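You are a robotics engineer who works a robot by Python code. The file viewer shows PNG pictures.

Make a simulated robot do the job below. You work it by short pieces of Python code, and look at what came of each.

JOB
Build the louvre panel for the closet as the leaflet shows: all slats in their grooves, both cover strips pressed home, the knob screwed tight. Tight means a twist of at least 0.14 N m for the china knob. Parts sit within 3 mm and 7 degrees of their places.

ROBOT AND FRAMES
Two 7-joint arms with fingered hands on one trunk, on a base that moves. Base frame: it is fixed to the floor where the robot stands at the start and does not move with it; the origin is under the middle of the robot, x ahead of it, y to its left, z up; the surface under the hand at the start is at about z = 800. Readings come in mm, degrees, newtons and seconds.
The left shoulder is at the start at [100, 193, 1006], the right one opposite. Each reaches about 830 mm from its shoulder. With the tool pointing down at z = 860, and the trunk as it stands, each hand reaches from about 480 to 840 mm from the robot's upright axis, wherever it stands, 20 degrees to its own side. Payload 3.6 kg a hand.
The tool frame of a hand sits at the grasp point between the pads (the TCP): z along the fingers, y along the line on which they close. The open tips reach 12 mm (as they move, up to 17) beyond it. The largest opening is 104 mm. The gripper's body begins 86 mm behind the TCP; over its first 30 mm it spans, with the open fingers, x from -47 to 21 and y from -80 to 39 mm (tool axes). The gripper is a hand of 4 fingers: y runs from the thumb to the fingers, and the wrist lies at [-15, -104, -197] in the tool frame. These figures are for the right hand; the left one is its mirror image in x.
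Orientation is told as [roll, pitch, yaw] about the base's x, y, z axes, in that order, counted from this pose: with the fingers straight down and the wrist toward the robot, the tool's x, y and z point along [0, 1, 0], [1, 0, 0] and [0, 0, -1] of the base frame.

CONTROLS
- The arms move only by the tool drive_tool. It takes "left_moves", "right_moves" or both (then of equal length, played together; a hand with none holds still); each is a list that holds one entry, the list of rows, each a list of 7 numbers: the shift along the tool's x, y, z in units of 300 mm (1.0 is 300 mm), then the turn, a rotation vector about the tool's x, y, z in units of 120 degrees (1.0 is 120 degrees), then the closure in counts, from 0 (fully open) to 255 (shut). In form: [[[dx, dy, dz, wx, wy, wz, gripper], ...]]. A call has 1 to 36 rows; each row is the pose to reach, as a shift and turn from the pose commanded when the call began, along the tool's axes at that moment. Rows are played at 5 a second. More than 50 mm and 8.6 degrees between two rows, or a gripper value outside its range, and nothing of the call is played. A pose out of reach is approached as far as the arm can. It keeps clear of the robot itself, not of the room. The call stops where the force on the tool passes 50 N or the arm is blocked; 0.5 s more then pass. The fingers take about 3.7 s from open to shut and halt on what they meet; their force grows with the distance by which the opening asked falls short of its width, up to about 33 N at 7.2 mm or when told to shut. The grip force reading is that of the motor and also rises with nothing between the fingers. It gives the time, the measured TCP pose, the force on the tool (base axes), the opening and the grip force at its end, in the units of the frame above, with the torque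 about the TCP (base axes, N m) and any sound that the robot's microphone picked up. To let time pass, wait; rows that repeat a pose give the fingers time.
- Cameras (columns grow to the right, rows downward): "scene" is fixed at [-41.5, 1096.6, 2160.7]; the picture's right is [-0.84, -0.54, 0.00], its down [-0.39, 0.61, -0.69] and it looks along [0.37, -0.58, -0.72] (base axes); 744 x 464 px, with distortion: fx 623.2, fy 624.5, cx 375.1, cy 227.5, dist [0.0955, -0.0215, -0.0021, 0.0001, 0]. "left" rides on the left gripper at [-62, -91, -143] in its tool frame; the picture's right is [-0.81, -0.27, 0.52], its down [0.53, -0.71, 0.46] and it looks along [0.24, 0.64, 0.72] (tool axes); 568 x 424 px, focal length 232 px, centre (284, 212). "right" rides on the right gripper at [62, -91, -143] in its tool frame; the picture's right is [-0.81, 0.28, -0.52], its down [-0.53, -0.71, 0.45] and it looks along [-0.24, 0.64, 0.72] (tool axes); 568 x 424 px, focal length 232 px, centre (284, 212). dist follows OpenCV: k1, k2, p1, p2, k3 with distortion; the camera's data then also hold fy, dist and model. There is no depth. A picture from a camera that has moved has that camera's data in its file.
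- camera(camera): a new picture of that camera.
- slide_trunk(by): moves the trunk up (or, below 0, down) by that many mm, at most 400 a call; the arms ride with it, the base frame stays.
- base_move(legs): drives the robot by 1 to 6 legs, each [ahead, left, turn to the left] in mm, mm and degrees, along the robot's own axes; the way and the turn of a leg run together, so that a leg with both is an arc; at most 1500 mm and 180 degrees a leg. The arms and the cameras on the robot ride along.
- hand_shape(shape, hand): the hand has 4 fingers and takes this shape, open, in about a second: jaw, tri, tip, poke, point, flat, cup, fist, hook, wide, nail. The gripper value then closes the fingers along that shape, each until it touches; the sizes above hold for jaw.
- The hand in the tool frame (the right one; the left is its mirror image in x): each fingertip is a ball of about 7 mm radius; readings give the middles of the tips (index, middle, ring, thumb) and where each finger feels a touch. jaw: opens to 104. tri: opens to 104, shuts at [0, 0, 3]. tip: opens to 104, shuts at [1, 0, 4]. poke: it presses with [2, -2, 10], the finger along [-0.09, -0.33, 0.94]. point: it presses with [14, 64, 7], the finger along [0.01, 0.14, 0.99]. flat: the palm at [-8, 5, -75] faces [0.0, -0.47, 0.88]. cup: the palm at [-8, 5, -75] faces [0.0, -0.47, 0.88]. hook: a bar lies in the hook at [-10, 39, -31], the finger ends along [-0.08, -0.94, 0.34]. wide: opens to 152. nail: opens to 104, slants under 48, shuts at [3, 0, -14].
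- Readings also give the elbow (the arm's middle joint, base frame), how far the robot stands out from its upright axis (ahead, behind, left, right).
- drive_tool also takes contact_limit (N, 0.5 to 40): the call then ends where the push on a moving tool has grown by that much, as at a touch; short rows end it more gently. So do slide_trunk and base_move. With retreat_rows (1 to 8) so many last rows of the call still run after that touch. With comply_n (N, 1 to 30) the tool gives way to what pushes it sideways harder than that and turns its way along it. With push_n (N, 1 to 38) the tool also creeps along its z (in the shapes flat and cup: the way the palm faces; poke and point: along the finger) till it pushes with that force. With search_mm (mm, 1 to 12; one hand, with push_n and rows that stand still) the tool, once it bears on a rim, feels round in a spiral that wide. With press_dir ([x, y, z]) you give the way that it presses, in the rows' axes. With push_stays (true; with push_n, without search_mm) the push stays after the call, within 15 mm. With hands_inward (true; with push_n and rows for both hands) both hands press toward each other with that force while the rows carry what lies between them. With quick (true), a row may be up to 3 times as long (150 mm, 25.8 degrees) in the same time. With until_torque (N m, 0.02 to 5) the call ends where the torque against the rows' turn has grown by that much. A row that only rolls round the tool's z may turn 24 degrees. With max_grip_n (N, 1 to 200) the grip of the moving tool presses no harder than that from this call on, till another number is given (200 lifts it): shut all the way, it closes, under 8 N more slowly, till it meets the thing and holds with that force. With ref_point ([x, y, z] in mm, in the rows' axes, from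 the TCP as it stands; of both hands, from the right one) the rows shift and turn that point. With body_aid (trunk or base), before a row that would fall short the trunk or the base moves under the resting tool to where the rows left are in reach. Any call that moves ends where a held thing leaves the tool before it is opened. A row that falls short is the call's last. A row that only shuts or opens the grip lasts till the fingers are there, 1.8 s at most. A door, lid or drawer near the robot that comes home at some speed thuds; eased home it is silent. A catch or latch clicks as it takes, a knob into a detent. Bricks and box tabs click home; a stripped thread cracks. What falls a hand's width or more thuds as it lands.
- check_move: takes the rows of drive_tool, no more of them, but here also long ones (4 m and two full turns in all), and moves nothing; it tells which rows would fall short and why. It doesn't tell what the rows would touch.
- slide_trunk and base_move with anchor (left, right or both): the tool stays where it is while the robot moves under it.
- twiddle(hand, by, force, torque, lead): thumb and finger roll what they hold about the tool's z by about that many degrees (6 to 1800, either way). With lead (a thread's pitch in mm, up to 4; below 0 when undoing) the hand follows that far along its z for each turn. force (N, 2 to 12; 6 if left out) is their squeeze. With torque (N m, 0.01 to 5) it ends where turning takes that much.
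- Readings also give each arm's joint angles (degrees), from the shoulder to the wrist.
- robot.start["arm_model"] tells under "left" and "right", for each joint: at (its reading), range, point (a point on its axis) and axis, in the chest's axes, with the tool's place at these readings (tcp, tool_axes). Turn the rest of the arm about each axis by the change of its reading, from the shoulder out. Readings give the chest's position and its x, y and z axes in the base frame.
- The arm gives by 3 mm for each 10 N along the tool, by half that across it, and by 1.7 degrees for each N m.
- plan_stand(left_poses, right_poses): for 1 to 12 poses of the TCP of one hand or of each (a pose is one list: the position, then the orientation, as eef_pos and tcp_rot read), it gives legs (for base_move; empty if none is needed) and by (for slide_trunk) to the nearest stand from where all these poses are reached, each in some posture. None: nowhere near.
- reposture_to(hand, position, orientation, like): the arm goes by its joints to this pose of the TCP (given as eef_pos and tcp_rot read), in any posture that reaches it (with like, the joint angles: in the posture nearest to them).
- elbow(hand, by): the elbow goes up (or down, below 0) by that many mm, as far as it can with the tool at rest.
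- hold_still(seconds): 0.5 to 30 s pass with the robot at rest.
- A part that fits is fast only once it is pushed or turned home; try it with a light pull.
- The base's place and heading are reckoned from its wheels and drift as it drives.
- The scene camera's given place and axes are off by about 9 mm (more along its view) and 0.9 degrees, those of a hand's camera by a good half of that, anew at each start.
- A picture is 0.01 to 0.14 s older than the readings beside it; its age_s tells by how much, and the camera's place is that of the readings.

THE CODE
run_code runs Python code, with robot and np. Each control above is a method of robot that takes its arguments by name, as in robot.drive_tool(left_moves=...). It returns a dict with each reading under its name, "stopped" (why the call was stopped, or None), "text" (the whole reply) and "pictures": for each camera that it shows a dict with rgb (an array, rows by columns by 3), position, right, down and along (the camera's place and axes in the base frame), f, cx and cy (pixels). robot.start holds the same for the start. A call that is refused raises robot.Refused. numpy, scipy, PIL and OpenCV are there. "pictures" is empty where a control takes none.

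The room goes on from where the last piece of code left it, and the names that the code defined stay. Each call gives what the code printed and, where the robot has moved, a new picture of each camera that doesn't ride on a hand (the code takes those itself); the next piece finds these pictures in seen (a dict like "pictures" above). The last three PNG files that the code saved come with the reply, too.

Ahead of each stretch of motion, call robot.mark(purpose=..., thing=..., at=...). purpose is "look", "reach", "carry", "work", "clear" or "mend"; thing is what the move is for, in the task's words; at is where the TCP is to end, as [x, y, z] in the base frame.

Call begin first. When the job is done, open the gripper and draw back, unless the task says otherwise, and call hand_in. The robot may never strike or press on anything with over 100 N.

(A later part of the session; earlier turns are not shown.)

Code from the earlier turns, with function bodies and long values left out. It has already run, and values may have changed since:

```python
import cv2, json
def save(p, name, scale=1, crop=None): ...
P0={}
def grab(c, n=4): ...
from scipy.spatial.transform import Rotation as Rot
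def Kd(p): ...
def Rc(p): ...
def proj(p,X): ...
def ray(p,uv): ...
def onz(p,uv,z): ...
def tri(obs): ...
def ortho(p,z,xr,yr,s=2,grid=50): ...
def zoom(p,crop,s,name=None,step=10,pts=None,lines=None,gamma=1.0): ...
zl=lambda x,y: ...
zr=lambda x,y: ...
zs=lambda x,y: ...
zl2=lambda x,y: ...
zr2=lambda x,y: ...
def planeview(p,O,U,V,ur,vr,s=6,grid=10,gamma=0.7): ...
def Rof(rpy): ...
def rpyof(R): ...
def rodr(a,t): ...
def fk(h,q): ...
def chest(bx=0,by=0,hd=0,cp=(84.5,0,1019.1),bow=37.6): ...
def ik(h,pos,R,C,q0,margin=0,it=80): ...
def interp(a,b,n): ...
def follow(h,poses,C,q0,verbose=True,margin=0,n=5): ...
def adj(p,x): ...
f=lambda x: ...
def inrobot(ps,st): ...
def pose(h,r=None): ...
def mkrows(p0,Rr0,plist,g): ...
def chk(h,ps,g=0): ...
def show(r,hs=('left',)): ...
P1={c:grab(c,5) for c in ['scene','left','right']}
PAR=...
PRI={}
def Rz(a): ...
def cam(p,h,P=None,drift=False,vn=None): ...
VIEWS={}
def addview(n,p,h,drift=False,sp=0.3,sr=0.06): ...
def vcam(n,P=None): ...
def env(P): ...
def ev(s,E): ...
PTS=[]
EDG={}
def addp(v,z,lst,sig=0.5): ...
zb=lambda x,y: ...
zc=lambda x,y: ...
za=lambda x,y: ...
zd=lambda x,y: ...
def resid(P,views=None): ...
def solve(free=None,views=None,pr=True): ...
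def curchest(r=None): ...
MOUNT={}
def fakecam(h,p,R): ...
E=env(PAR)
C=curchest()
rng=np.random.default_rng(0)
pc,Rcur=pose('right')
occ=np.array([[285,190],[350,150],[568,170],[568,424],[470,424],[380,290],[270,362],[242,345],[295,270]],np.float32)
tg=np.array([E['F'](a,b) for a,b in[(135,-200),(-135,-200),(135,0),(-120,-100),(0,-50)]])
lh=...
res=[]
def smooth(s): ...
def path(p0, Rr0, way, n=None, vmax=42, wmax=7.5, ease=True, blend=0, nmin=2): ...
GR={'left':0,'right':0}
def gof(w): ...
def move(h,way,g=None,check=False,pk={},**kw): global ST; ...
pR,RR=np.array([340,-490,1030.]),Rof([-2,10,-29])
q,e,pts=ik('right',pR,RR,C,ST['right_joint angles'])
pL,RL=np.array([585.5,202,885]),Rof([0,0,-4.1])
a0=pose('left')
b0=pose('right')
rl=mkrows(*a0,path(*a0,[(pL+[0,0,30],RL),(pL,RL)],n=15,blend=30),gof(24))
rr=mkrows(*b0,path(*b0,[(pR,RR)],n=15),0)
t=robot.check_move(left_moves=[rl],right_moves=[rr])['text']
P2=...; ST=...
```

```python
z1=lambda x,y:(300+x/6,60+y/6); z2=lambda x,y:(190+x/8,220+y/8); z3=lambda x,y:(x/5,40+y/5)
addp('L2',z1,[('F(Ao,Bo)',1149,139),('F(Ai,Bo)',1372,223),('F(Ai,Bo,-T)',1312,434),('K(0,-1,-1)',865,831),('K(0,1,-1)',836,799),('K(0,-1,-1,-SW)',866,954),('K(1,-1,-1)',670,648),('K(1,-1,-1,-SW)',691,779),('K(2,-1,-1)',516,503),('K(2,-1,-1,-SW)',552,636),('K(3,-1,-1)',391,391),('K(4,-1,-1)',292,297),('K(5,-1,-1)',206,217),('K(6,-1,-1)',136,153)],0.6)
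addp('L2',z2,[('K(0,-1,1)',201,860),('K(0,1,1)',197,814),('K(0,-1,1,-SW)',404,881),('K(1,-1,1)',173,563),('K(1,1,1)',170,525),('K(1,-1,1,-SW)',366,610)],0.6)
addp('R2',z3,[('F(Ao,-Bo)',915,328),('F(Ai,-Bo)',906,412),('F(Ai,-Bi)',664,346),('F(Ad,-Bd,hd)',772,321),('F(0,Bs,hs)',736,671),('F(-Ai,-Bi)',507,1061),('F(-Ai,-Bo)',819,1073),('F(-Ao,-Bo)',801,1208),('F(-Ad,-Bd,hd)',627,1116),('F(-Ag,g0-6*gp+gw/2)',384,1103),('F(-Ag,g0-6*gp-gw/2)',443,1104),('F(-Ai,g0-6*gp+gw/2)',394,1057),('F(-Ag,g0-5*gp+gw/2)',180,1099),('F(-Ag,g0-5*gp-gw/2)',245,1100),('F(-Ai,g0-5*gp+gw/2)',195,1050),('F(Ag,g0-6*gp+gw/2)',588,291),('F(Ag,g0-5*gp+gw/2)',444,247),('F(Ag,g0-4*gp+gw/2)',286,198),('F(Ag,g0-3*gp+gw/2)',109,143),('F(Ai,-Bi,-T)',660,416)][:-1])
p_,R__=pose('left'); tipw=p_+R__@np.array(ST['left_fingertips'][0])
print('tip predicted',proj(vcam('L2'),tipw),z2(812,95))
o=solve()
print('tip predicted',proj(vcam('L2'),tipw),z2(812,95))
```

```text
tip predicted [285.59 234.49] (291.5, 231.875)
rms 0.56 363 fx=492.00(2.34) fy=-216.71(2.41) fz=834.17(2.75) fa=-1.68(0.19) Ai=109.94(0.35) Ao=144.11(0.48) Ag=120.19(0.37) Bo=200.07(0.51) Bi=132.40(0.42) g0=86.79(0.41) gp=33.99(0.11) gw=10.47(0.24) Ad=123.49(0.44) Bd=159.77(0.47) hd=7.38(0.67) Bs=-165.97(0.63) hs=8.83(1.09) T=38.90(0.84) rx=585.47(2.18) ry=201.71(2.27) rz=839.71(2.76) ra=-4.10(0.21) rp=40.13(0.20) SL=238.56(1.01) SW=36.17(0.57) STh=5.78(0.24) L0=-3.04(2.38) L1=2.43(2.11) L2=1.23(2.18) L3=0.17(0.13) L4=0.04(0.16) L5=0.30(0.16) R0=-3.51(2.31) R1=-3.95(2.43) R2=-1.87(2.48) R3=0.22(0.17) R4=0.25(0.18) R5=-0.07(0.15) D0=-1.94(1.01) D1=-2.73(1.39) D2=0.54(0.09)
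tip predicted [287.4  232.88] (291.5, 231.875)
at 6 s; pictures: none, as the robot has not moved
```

```python
ML=[]
def logm(r,p,h='left'):
    p0,Rr0=pose(h,r); ML.append((h,Rr0.T@(p['position']-p0),Rr0.T@Rc(p).T))
logm(robot.start,P0['left']);ML.append(('left',)+MOUNT['left']);logm(ST,P2['left'])
logm(robot.start,P0['right'],'right');ML.append(('right',)+MOUNT['right']);logm(ST,P2['right'],'right')
def meanmount(h):
    l=[m for m in ML if m[0]==h]; return np.mean([m[1] for m in l],0),Rot.from_matrix([m[2] for m in l]).mean().as_matrix()
for m in ML: print(m[0],m[1],Rot.from_matrix(m[2]@meanmount(m[0])[1].T).as_rotvec(degrees=True))
MNT={'left':(np.array([-62,-91,-143.]),meanmount('left')[1]),'right':(np.array([62,-91,-143.]),meanmount('right')[1])}
def tcp_from_cam(p,h='left'):
    R=Rc(p).T@MNT[h][1].T; return p['position']-R@MNT[h][0],R
def tipov(p,tips,h,crop,s):
    pp,R=tcp_from_cam(p,h);c=cam(p,h[0].upper());im=zoom(p,crop,s,gamma=0.55)
    for t in tips:
        X=pp+R@np.array(t);u=proj(c,X);r=7*232/((X-c['position'])@c['along'])
        cv2.circle(im,(int((u[0]-crop[0])*s),int((u[1]-crop[1])*s)),int(r*s),(0,255,0),1)
    return im
save(np.hstack([tipov(P1['left'],robot.start['left_fingertips'],'left',(230,160,350,360),6),tipov(P2['left'],ST['left_fingertips'],'left',(230,160,350,360),6)]),'a.png')
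save(tipov(P2['right'],ST['right_fingertips'],'right',(230,160,350,360),6),'b.png')
print(tcp_from_cam(P2['left'])[0],tcp_from_cam(P1['left'])[0])
```

```text
left [ -62.5  -91.2 -144.4] [-0.02 -0.03  0.02]
left [ -60.23  -91.4  -142.4 ] [-0.02  0.03 -0.07]
left [ -63.18  -90.43 -144.08] [ 0.04 -0.    0.04]
right [  63.8   -91.45 -144.86] [ 0.1  -0.05 -0.06]
right [  61.99  -91.88 -143.1 ] [-0.04  0.02  0.03]
right [  61.86  -91.77 -144.13] [-0.07  0.03  0.02]
[585.33 202.51 885.61] [ 484.55  -69.92 1112.66]
at 6 s; pictures: a.png, b.png
```

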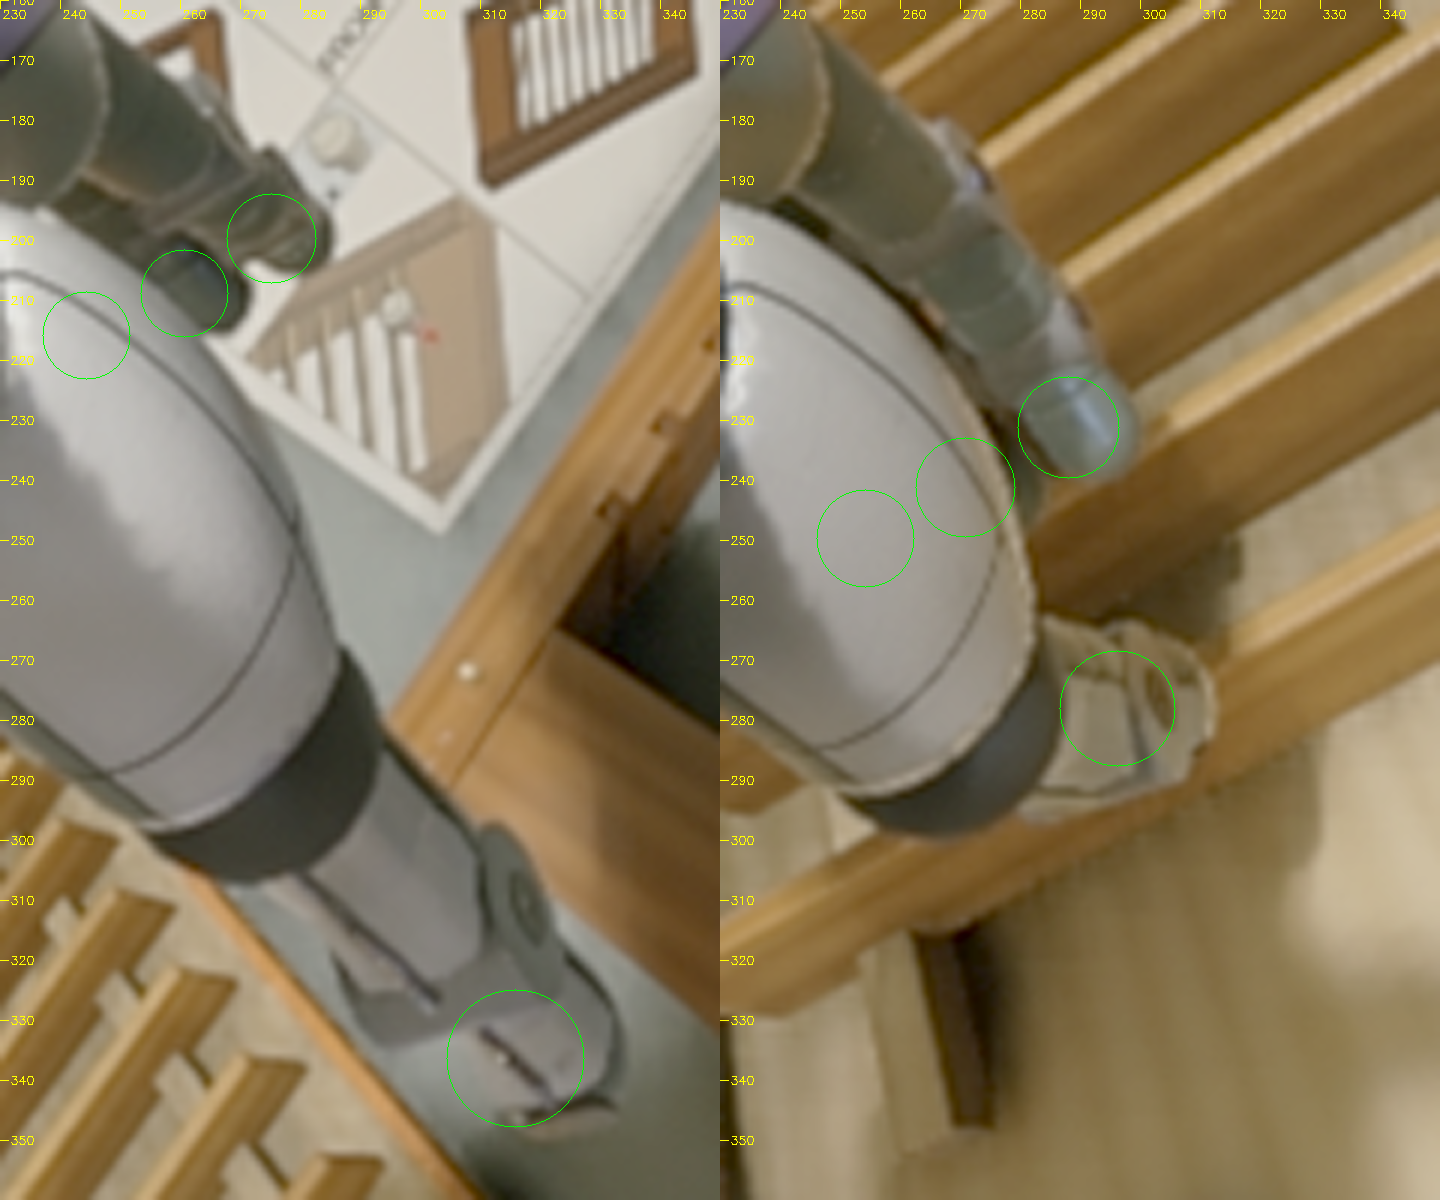

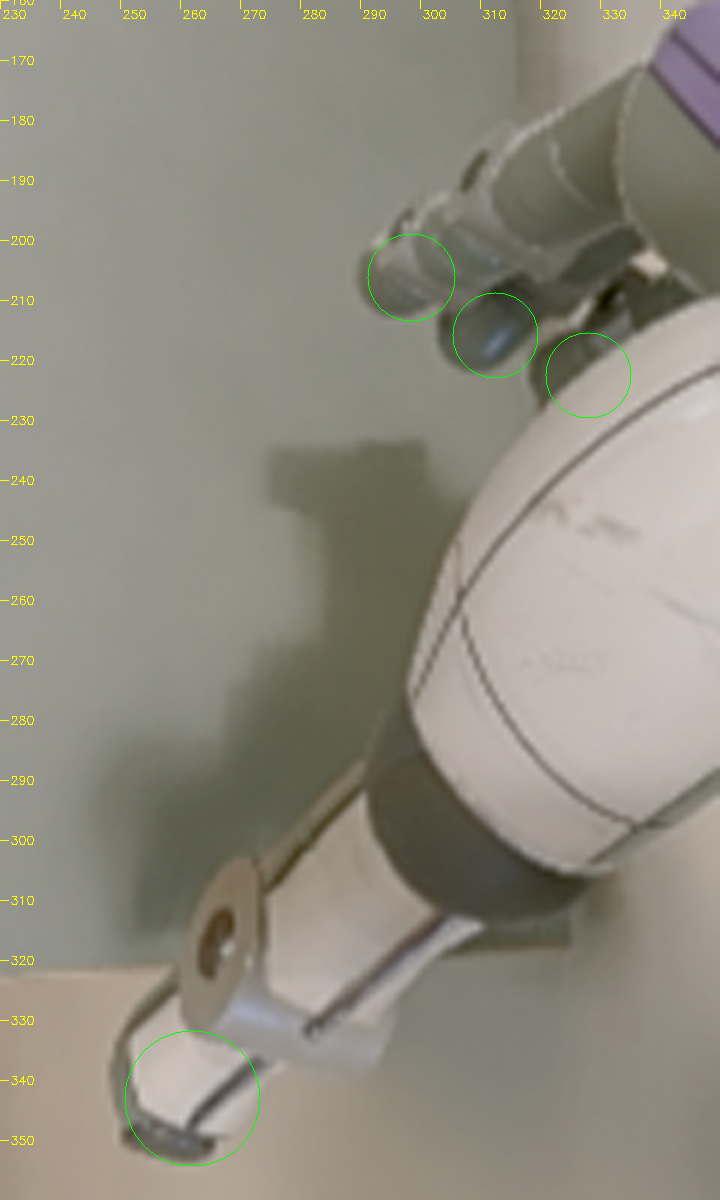

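```python
MNT['left']=(np.array([-62,-91,-143.4]),MNT['left'][1]);MNT['right']=(np.array([62,-91,-143.4]),MNT['right'][1])
def addtip(v,t,uv,h):
    pp,R=tcp_from_cam(VIEWS[v][0],h);X=pp+R@np.array(t);PTS.append((v,'(%f,%f,%f)'%tuple(X),np.array(uv),0.9))
addtip('L2',[-5.9,20,4.1],(291.5,232),'left');addtip('L1',[11.1,58.8,3.5],(264.3,208.5),'left')
addtip('R2',[-11.2,58.8,3.5],(310.3,214.5),'right');addtip('R1',[-11.2,58.8,3.5],(310.3,214.5),'right')
for k in PRI:
    if '_' in k and int(k[-1])<3: PRI[k]=(0,0.5)
from scipy.ndimage import map_coordinates, gaussian_filter1d
HM={'L':[np.array([[0,140],[80,170],[205,138],[240,142],[256,165],[290,190],[303,232],[290,258],[316,266],[316,292],[270,305],[240,294],[208,268],[150,335],[130,380],[100,424],[0,424]],np.float32)],
    'R':[np.array([[285,195],[340,152],[380,152],[430,175],[568,180],[568,424],[480,424],[440,350],[395,325],[375,278],[325,318],[268,360],[244,350],[255,303],[288,280],[312,230]],np.float32)]}
THO=np.array([[280,260],[320,296],[338,340],[318,355],[285,338],[260,300]],np.float32)
def hidden(v,u):
    h=VIEWS[v][1];ms=HM[h]+([THO] if v in('L0','L1') else [])
    return any(cv2.pointPolygonTest(m,(float(u[0]),float(u[1])),True)>-2 for m in ms)
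def measure(v,edges,w=2.0,step=6,thr=4,sig=0.5,E=None,mask=True):
    E=E or env(PAR);c=vcam(v);im=c['rgb'].astype(float);out=[]
    for e in edges:
        a,b=e[:2];t0,t1=e[2:4] if len(e)>2 else (0,1)
        A,B=np.array(ev(a,E)),np.array(ev(b,E));ua,ub=proj(c,A+t0*(B-A)),proj(c,A+t1*(B-A))
        if min(ua[0],ub[0])<-5000: continue
        Lp=np.linalg.norm(ub-ua);m=max(1,int(Lp/step));ts=t0+(t1-t0)*(np.arange(m)+0.5)/m
        d=(ub-ua)/Lp;n=np.array([-d[1],d[0]]);T=[];UV=[];hw=min(2,Lp/5)
        for t in ts:
            u=proj(c,A+t*(B-A))
            if not(4<u[0]<im.shape[1]-4 and 4<u[1]<im.shape[0]-4) or (mask and hidden(v,u)):continue
            ss=np.arange(-w-1,w+1.01,0.1);al=np.linspace(-hw,hw,5)
            G=u-0.5+ss[:,None,None]*n+al[None,:,None]*d
            pr=cv2.remap(im.astype(np.float32),G[...,0].astype(np.float32),G[...,1].astype(np.float32),cv2.INTER_CUBIC).mean(1)
            g=np.linalg.norm(gaussian_filter1d(pr,4,axis=0,order=1,mode='nearest'),axis=1)*10
            k=10+np.argmax(g[10:-10])
            if k<=10 or k>=len(ss)-11 or g[k]<thr:continue
            T.append(t);UV.append(u+ss[k]*n)
        if T: out.append((a,b,np.array(T),np.array(UV),np.tile(n,(len(T),1)),sig*max(1,np.sqrt(len(T)/4))))
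    return out
def overlay(v,edges,crop,s,name=None,gamma=0.7):
    E=env(PAR);c=vcam(v)
    pts=[u for e in EDG.get(v,[]) for u in e[3]]
    return zoom(c,crop,s,name,gamma=gamma,lines=[(proj(c,ev(e[0],E)),proj(c,ev(e[1],E))) for e in edges],pts=pts)
FE=[('F(Ao,-Bo)','F(Ao,Bo)'),('F(-Ao,-Bo)','F(-Ao,Bo)'),('F(Ai,-Bo)','F(Ao,-Bo)'),('F(-Ai,-Bo)','F(-Ao,-Bo)'),('F(Ai,Bo)','F(Ao,Bo)'),('F(-Ai,Bo)','F(-Ao,Bo)'),
    ('F(Ai,-Bo,-1)','F(-Ai,-Bo,-1)'),('F(Ai,Bo,-1)','F(-Ai,Bo,-1)'),('F(Ai,-Bi,-1)','F(-Ai,-Bi,-1)'),('F(Ai,Bi,-1)','F(-Ai,Bi,-1)')]
def GE(ks,sides=('','-')):
    o=[]
    for s in sides:
        for k in ks:
            l='g0-%d*gp+gw/2'%k;r='g0-%d*gp-gw/2'%k
            o+=[('F(%sAi,%s)'%(s,l),'F(%sAg,%s)'%(s,l)),('F(%sAi,%s)'%(s,r),'F(%sAg,%s)'%(s,r)),('F(%sAg,%s)'%(s,l),'F(%sAg,%s)'%(s,r)),('F(%sAi,%s)'%(s,l),'F(%sAi,%s+gp-gw)'%(s,l),0.15,0.85)]
    return o
o=solve(pr=False)
for v in ['L1','R1','R2','R0','L0']: EDG[v]=measure(v,FE+GE(range(7)),w=1.5)
EDG['L2']=measure('L2',FE[:1]+FE[4:5],w=2)
o=solve()
save(np.hstack([overlay('R2',FE+GE(range(7)),(0,40,200,300),4),overlay('L1',FE+GE(range(7)),(300,125,568,385),4)]),'a.png')
```

```text
rms 0.43 1199 fx=490.45(1.24) fy=-215.34(0.83) fz=837.53(2.01) fa=-1.79(0.09) Ai=110.22(0.29) Ao=144.37(0.37) Ag=120.31(0.31) Bo=199.60(0.48) Bi=132.29(0.34) g0=86.90(0.29) gp=33.92(0.09) gw=9.97(0.15) Ad=123.57(0.39) Bd=159.65(0.45) hd=7.65(0.61) Bs=-165.87(0.60) hs=9.02(1.02) T=39.38(0.73) rx=584.77(1.54) ry=202.71(0.83) rz=842.85(2.08) ra=-4.21(0.12) rp=40.12(0.18) SL=238.67(0.95) SW=36.26(0.56) STh=5.78(0.24) L0=-5.65(0.86) L1=1.93(0.76) L2=-1.68(1.71) L3=0.15(0.09) L4=0.20(0.12) L5=0.40(0.09) R0=-2.66(0.91) R1=-3.73(0.78) R2=-6.23(1.78) R3=0.13(0.12) R4=0.26(0.12) R5=0.07(0.08) D0=-0.36(0.84) D1=-2.82(1.04) D2=0.59(0.07)
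at 6 s; pictures: a.png
```

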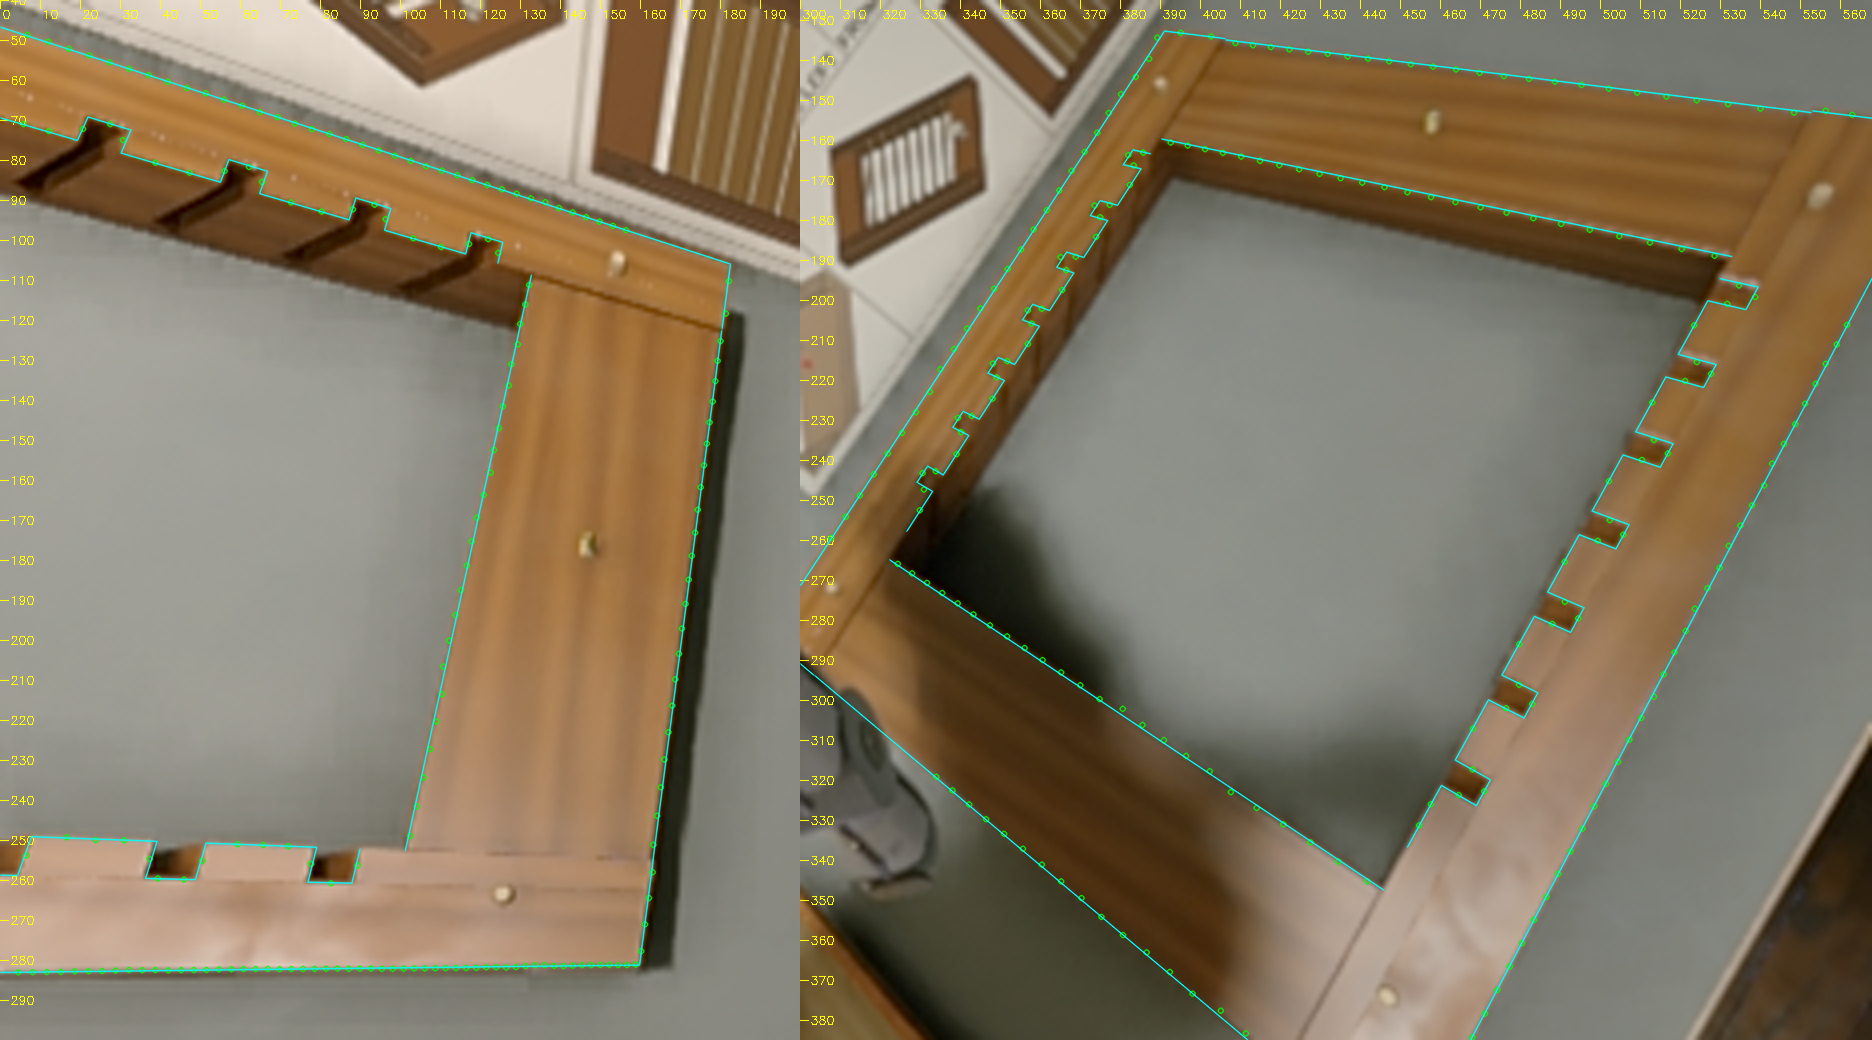

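```python
E=env(PAR);Rf=Rz(PAR['fa'])
ims=[]
for v in ['R2','R1']:
    im=planeview(vcam(v),E['F'](PAR['Ai'],0),-Rf[:,1],[0,0,1],(-25,140),(-48,10),9,gamma=0.55)
    for k in range(3,7):
        for s in(-1,1):
            u=-(PAR['g0']-k*PAR['gp'])+s*PAR['gw']/2
            if k%2==0: cv2.line(im,(int((u+25)*9),90),(int((u+25-36*np.tan(np.radians(40)))*9),int(46*9)),(0,255,0),1)
    ims.append(im)
save(np.vstack(ims),'a.png')
```

```text
at 6 s; pictures: a.png
```

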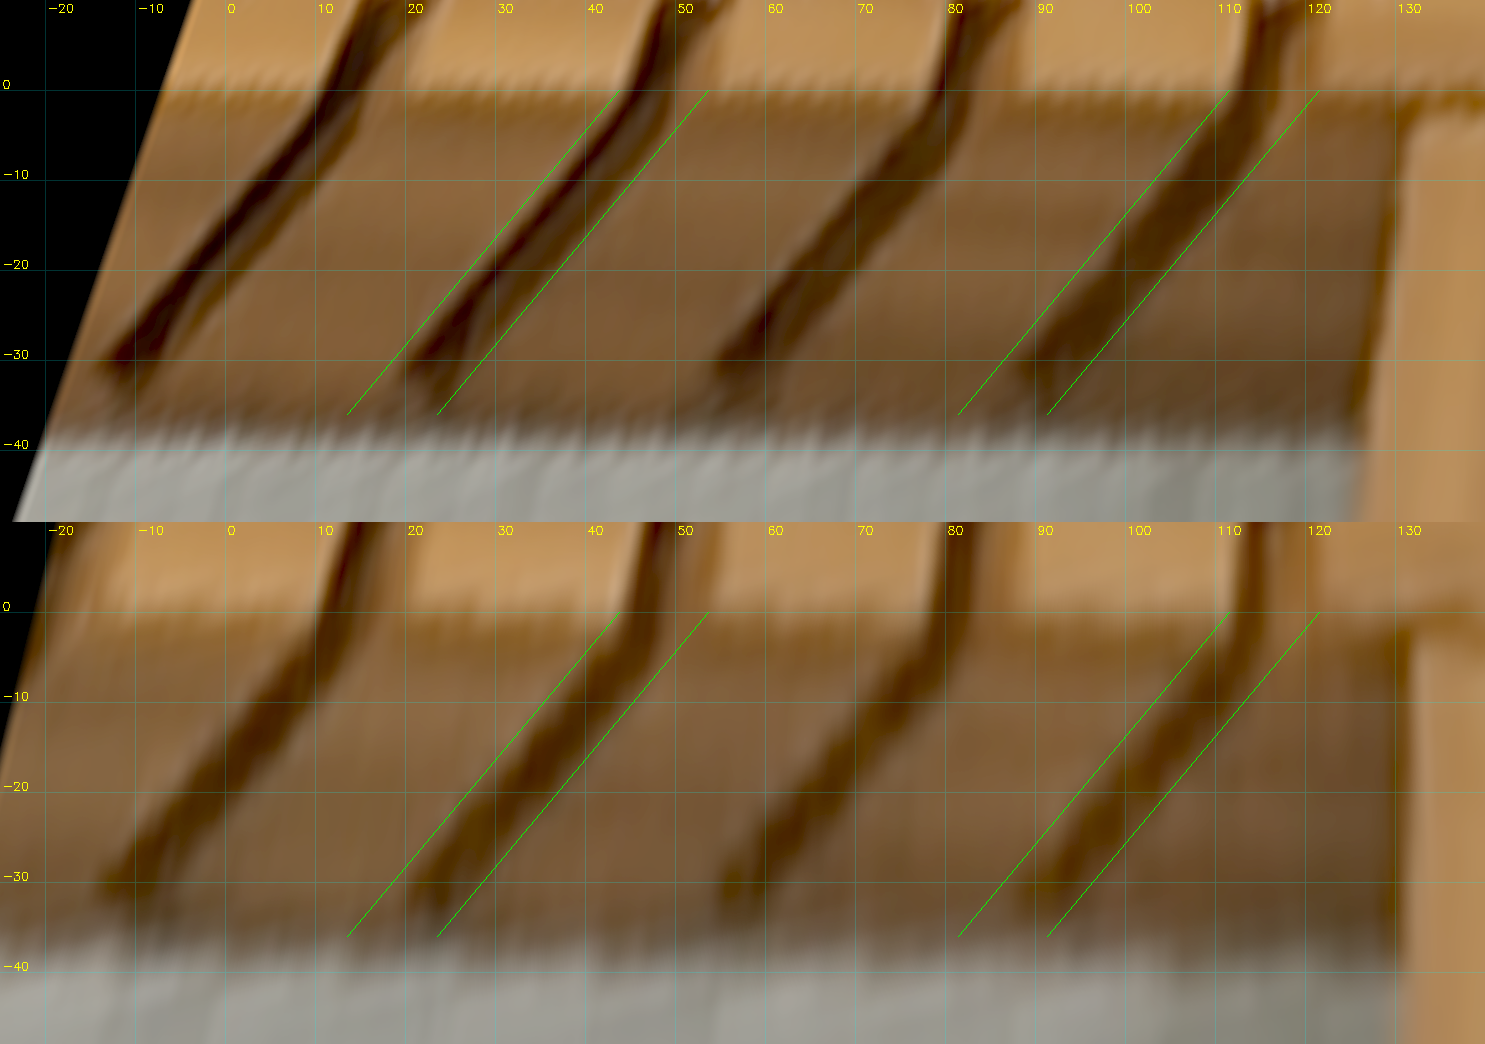

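```python
LOG=[]
def est(h='left',p=None):
    # best estimate of the TCP: mean of the reading and the camera's place
    p=p or robot.camera(camera=h)['pictures'][h]
    a,Ra=pose(h);b,Rb=tcp_from_cam(p,h)
    cp,cR=curchest();t,Rr,_,_=fk(h,ST[h+'_joint angles'])
    LOG.append((ST['time'],a,b,cp+cR@t))
    return (a+b)/2,Rb
def play(h,pl,g,ref=None,**kw):
    global ST
    p0,Rr0=ref or est(h)
    rows=mkrows(p0,Rr0,pl,g)
    t=robot.check_move(**{h+'_moves':[rows]})['text']
    if 'every row' not in t: raise Exception(t)
    ST=robot.drive_tool(**{h+'_moves':[rows]},**kw); GR[h]=rows[-1][6]
    show(ST,(h,)); return ST
ref=est('left',P2['left'])
pg=np.array([PAR['rx'],PAR['ry'],PAR['rz']-5]);Rg=Rof([0,0,PAR['ra']])
pl=path(*ref,[(pg,Rg)],n=5)+[(pg,Rg)]*2
robot.mark(purpose='reach',thing='first slat',at=pg.tolist())
play('left',pl,[gof(24)]*5+[255]*2,ref,max_grip_n=20)
P3=grab('left',5);save(P3,'a.png',2);print(tcp_from_cam(P3)[0],pg);est('left',P3);print(LOG)
```

```text
t 8.7 stopped None
left [584.3, 201.8, 837.5] [0.2, -0.2, -4.3] F [0.9, 0.4, 0.0] T [0.01, 0.0, -0.13] w 0.5 gf 19.7
   q [134.4, 117.7, -88.7, 123.0, 70.5, -66.9, 35.2] elb [237.9, 370.2, 993.6] tips [[-7.1, 5.9, 3.6], [10.8, 6.1, 3.8], [28.8, 5.1, 0.6], [0.4, -9.7, 2.4]]
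   left_mean force : [0.54, 0.11, -0.28]
   left_touch : [[-6.8, 0.4, 3.9], [11.7, 1.4, 4.4], [27.6, 1.3, 1.4], [0.5, -4.9, 2.3]]
   right_mean force : [-0.1, -0.02, -0.16]
   left joints allow a turn about the tool's z of : [140.0, -70.0]
[584.01 201.1  837.64] [584.77 202.71 837.85]
[(5.7, array([584.9, 203.8, 884.6]), array([585.33, 202.51, 885.21]), array([584.04, 202.64, 883.76])), (8.7, array([584.3, 201.8, 837.5]), array([584.01, 201.1 , 837.64]), array([584.46, 202.02, 838.05]))]
at 9 s; pictures: scene, a.png
```

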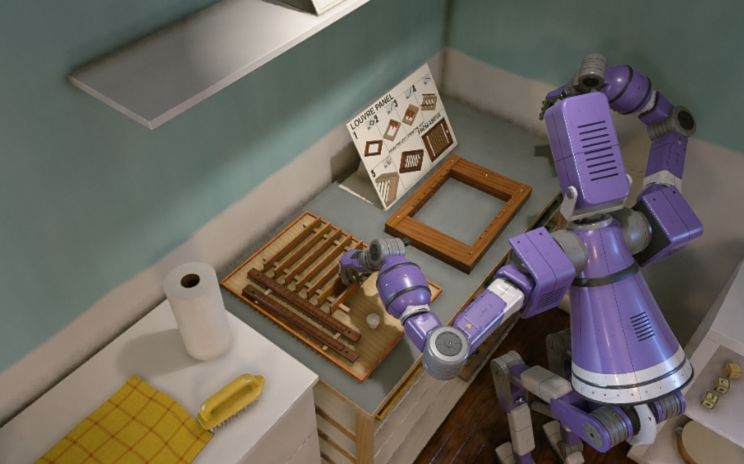

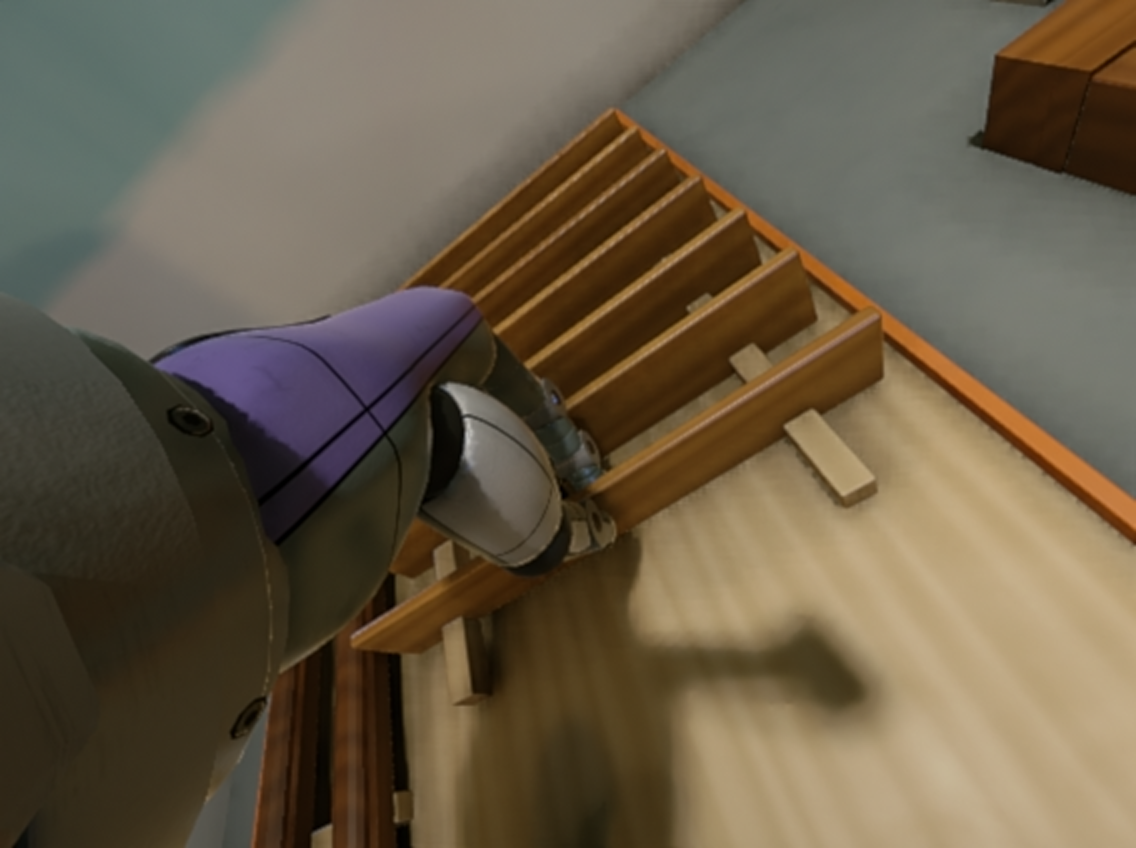

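```python
TH=38.
addview('L3',P3,'L')
def groove(k,s,dn=0,da=0,th=None):
    # pose of the slat's frame (origin: middle of its lower edge), s mm before the mouth
    th=np.radians(TH if th is None else th);t0=np.radians(TH);Rf=Rz(PAR['fa'])
    Rs=Rf@np.array([[1,0,0],[0,-np.cos(th),-np.sin(th)],[0,np.sin(th),-np.cos(th)]]).T
    d=Rf@np.array([0,np.sin(t0),-np.cos(t0)]);n=Rf@np.array([0,-np.cos(t0),-np.sin(t0)])
    return env(PAR)['F'](da,PAR['g0']-k*PAR['gp'])-s*d+dn*n,Rs
def tcp_for(obj,inh):
    R=obj[1]@inh[1].T; return obj[0]-R@inh[0],R
INH=(np.array([1.,-1.9,31]),np.eye(3))
def swing(a,b,m=6):
    ra,rb=rpyof(a[1]),rpyof(b[1])
    return [(a[0]+(b[0]-a[0])*s,Rof(ra+(rb-ra)*s)) for s in np.linspace(0,1,m+1)]
def carry(k,inh,s=14):
    ref=est('left');end=tcp_for(groove(k,s),inh);pre=(end[0]+[0,0,28],end[1])
    pl=path(*ref,swing((ref[0]+[0,0,68],ref[1]),pre)+[end],blend=22,vmax=40,wmax=7)
    robot.mark(purpose='carry',thing='slat',at=end[0].tolist())
    play('left',pl,255,ref); print(len(pl),'goal',end[0],rpyof(end[1]))
carry(4,INH,16)
P4={c:grab(c,5) for c in ['left','right']};save(P4['left'],'a.png',2);save(P4['right'],'b.png',2);print(est('left',P4['left']),LOG[-1])
```

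```text
t 12.9 stopped None
left [489.3, -294.0, 874.8] [0.3, 37.7, -91.3] F [0.6, 0.6, -0.3] T [0.0, -0.03, -0.02] w 0.3 gf 3.3
   q [133.7, 15.7, -83.3, 74.1, 93.2, -100.5, -1.1] elb [477.7, -52.5, 1044.1] tips [[-6.5, 5.8, 4.6], [11.2, 3.0, 3.6], [26.4, 3.4, 1.0], [-0.1, -5.0, 1.7]]
   left joints allow a turn about the tool's z of : [50.0, -130.0]
19 goal [ 486.98 -294.5   873.4 ] [  0.    38.   -91.79]
(array([ 489.41, -294.04,  874.8 ]), array([[ 1.  , -0.02,  0.02],
       [-0.03, -0.79,  0.61],
       [ 0.  , -0.61, -0.79]])) (12.9, array([ 489.3, -294. ,  874.8]), array([ 489.52, -294.08,  874.8 ]), array([ 489.8 , -294.04,  875.44]))
at 13 s; pictures: scene, a.png, b.png
```

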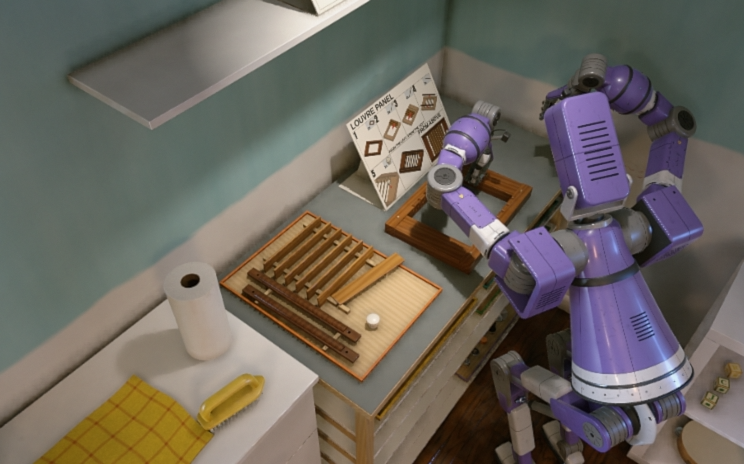

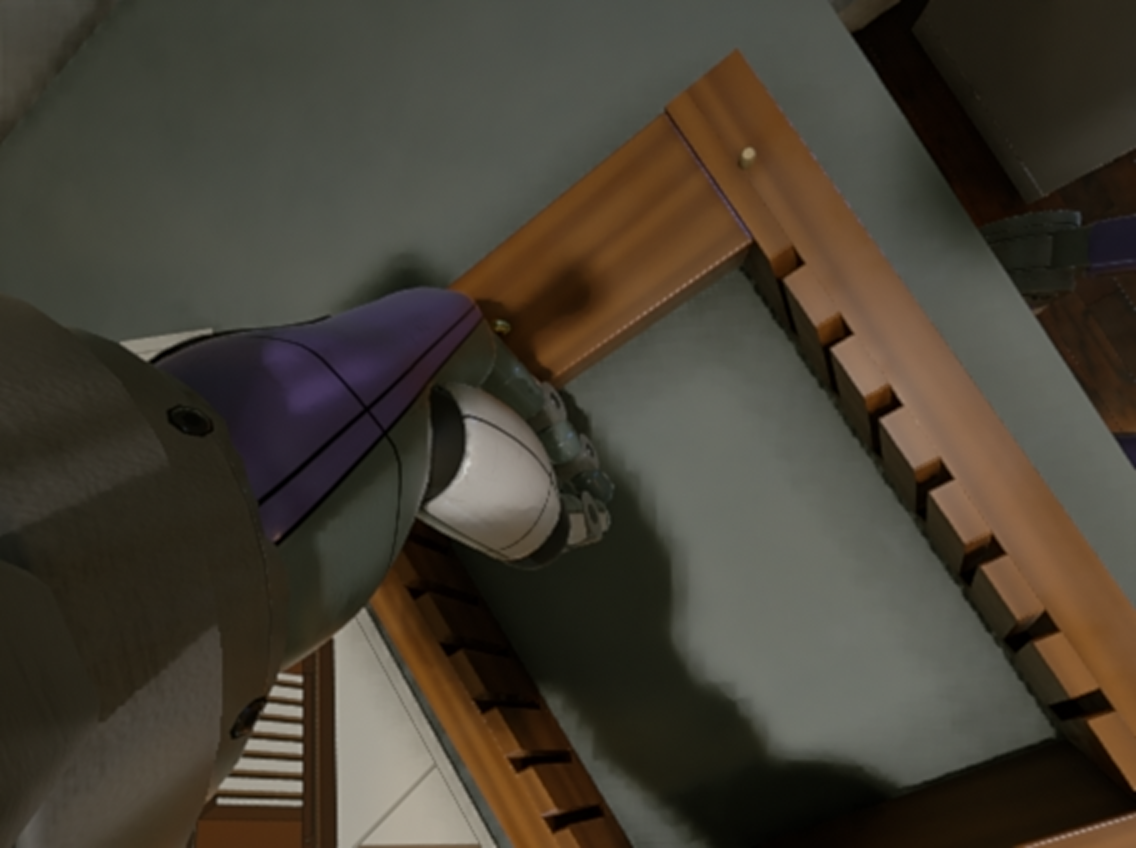

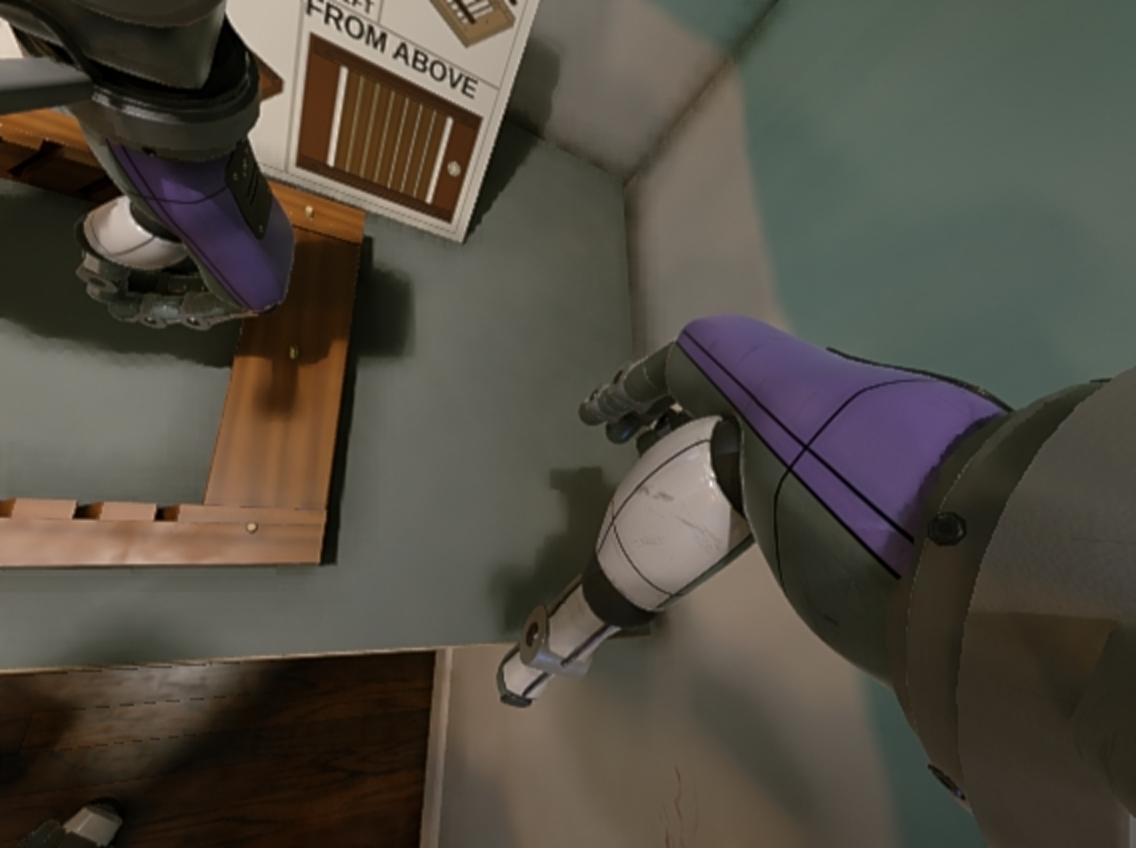

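```python
print(ST['text'])
S4=grab('scene',6)
zoom(S4,(300,225,430,345),10,'a.png',gamma=0.8)
zoom(P3,(240,170,340,300),9,'b.png',gamma=0.6)
zoom(P4['right'],(20,50,160,180),8,'c.png',gamma=0.55);
```

```text
time: 12.9
left_eef_pos: [489.3, -294.0, 874.8]
left_tcp_rot: [0.3, 37.7, -91.3]
left_contact_force: [0.6, 0.6, -0.3]
left_wrist_torque: [0.0, -0.03, -0.02]
left_width: 0.3
left_finger_force: 3.3
left_shape: jaw
left_fingertips: [[-6.5, 5.8, 4.6], [11.2, 3.0, 3.6], [26.4, 3.4, 1.0], [-0.1, -5.0, 1.7]]
left_joint angles: [133.7, 15.7, -83.3, 74.1, 93.2, -100.5, -1.1]
left_elbow: [477.7, -52.5, 1044.1]
right_eef_pos: [341.2, -490.2, 1030.9]
right_tcp_rot: [-2.2, 9.8, -29.1]
right_contact_force: [-0.7, 0.2, 0.1]
right_wrist_torque: [0.0, 0.0, 0.01]
right_width: 103.4
right_finger_force: 0.1
right_shape: jaw
right_fingertips: [[5.7, 58.1, 2.8], [-11.5, 58.6, 3.5], [-27.5, 58.9, -0.4], [0.3, -58.9, 2.2]]
right_joint angles: [147.1, 48.9, -70.8, 101.8, -92.8, 104.7, -131.6]
right_elbow: [50.3, -559.9, 1092.1]
left joints allow a turn about the tool's z of: [50.0, -130.0]
trunk travel left (down, up): [-234.0, 302.0]
robot x, y, heading: [-0.1, -46.3, -31.6]
stands out: [626.0, 293.0, 318.0, 483.0]
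chest position: [71.3, -94.1, 1020.9]
chest axes: [[0.677, -0.4131, -0.6091], [0.5209, 0.8536, -0.0001], [0.52, -0.3172, 0.7931]]
at 13 s; pictures: a.png, b.png, c.png
```

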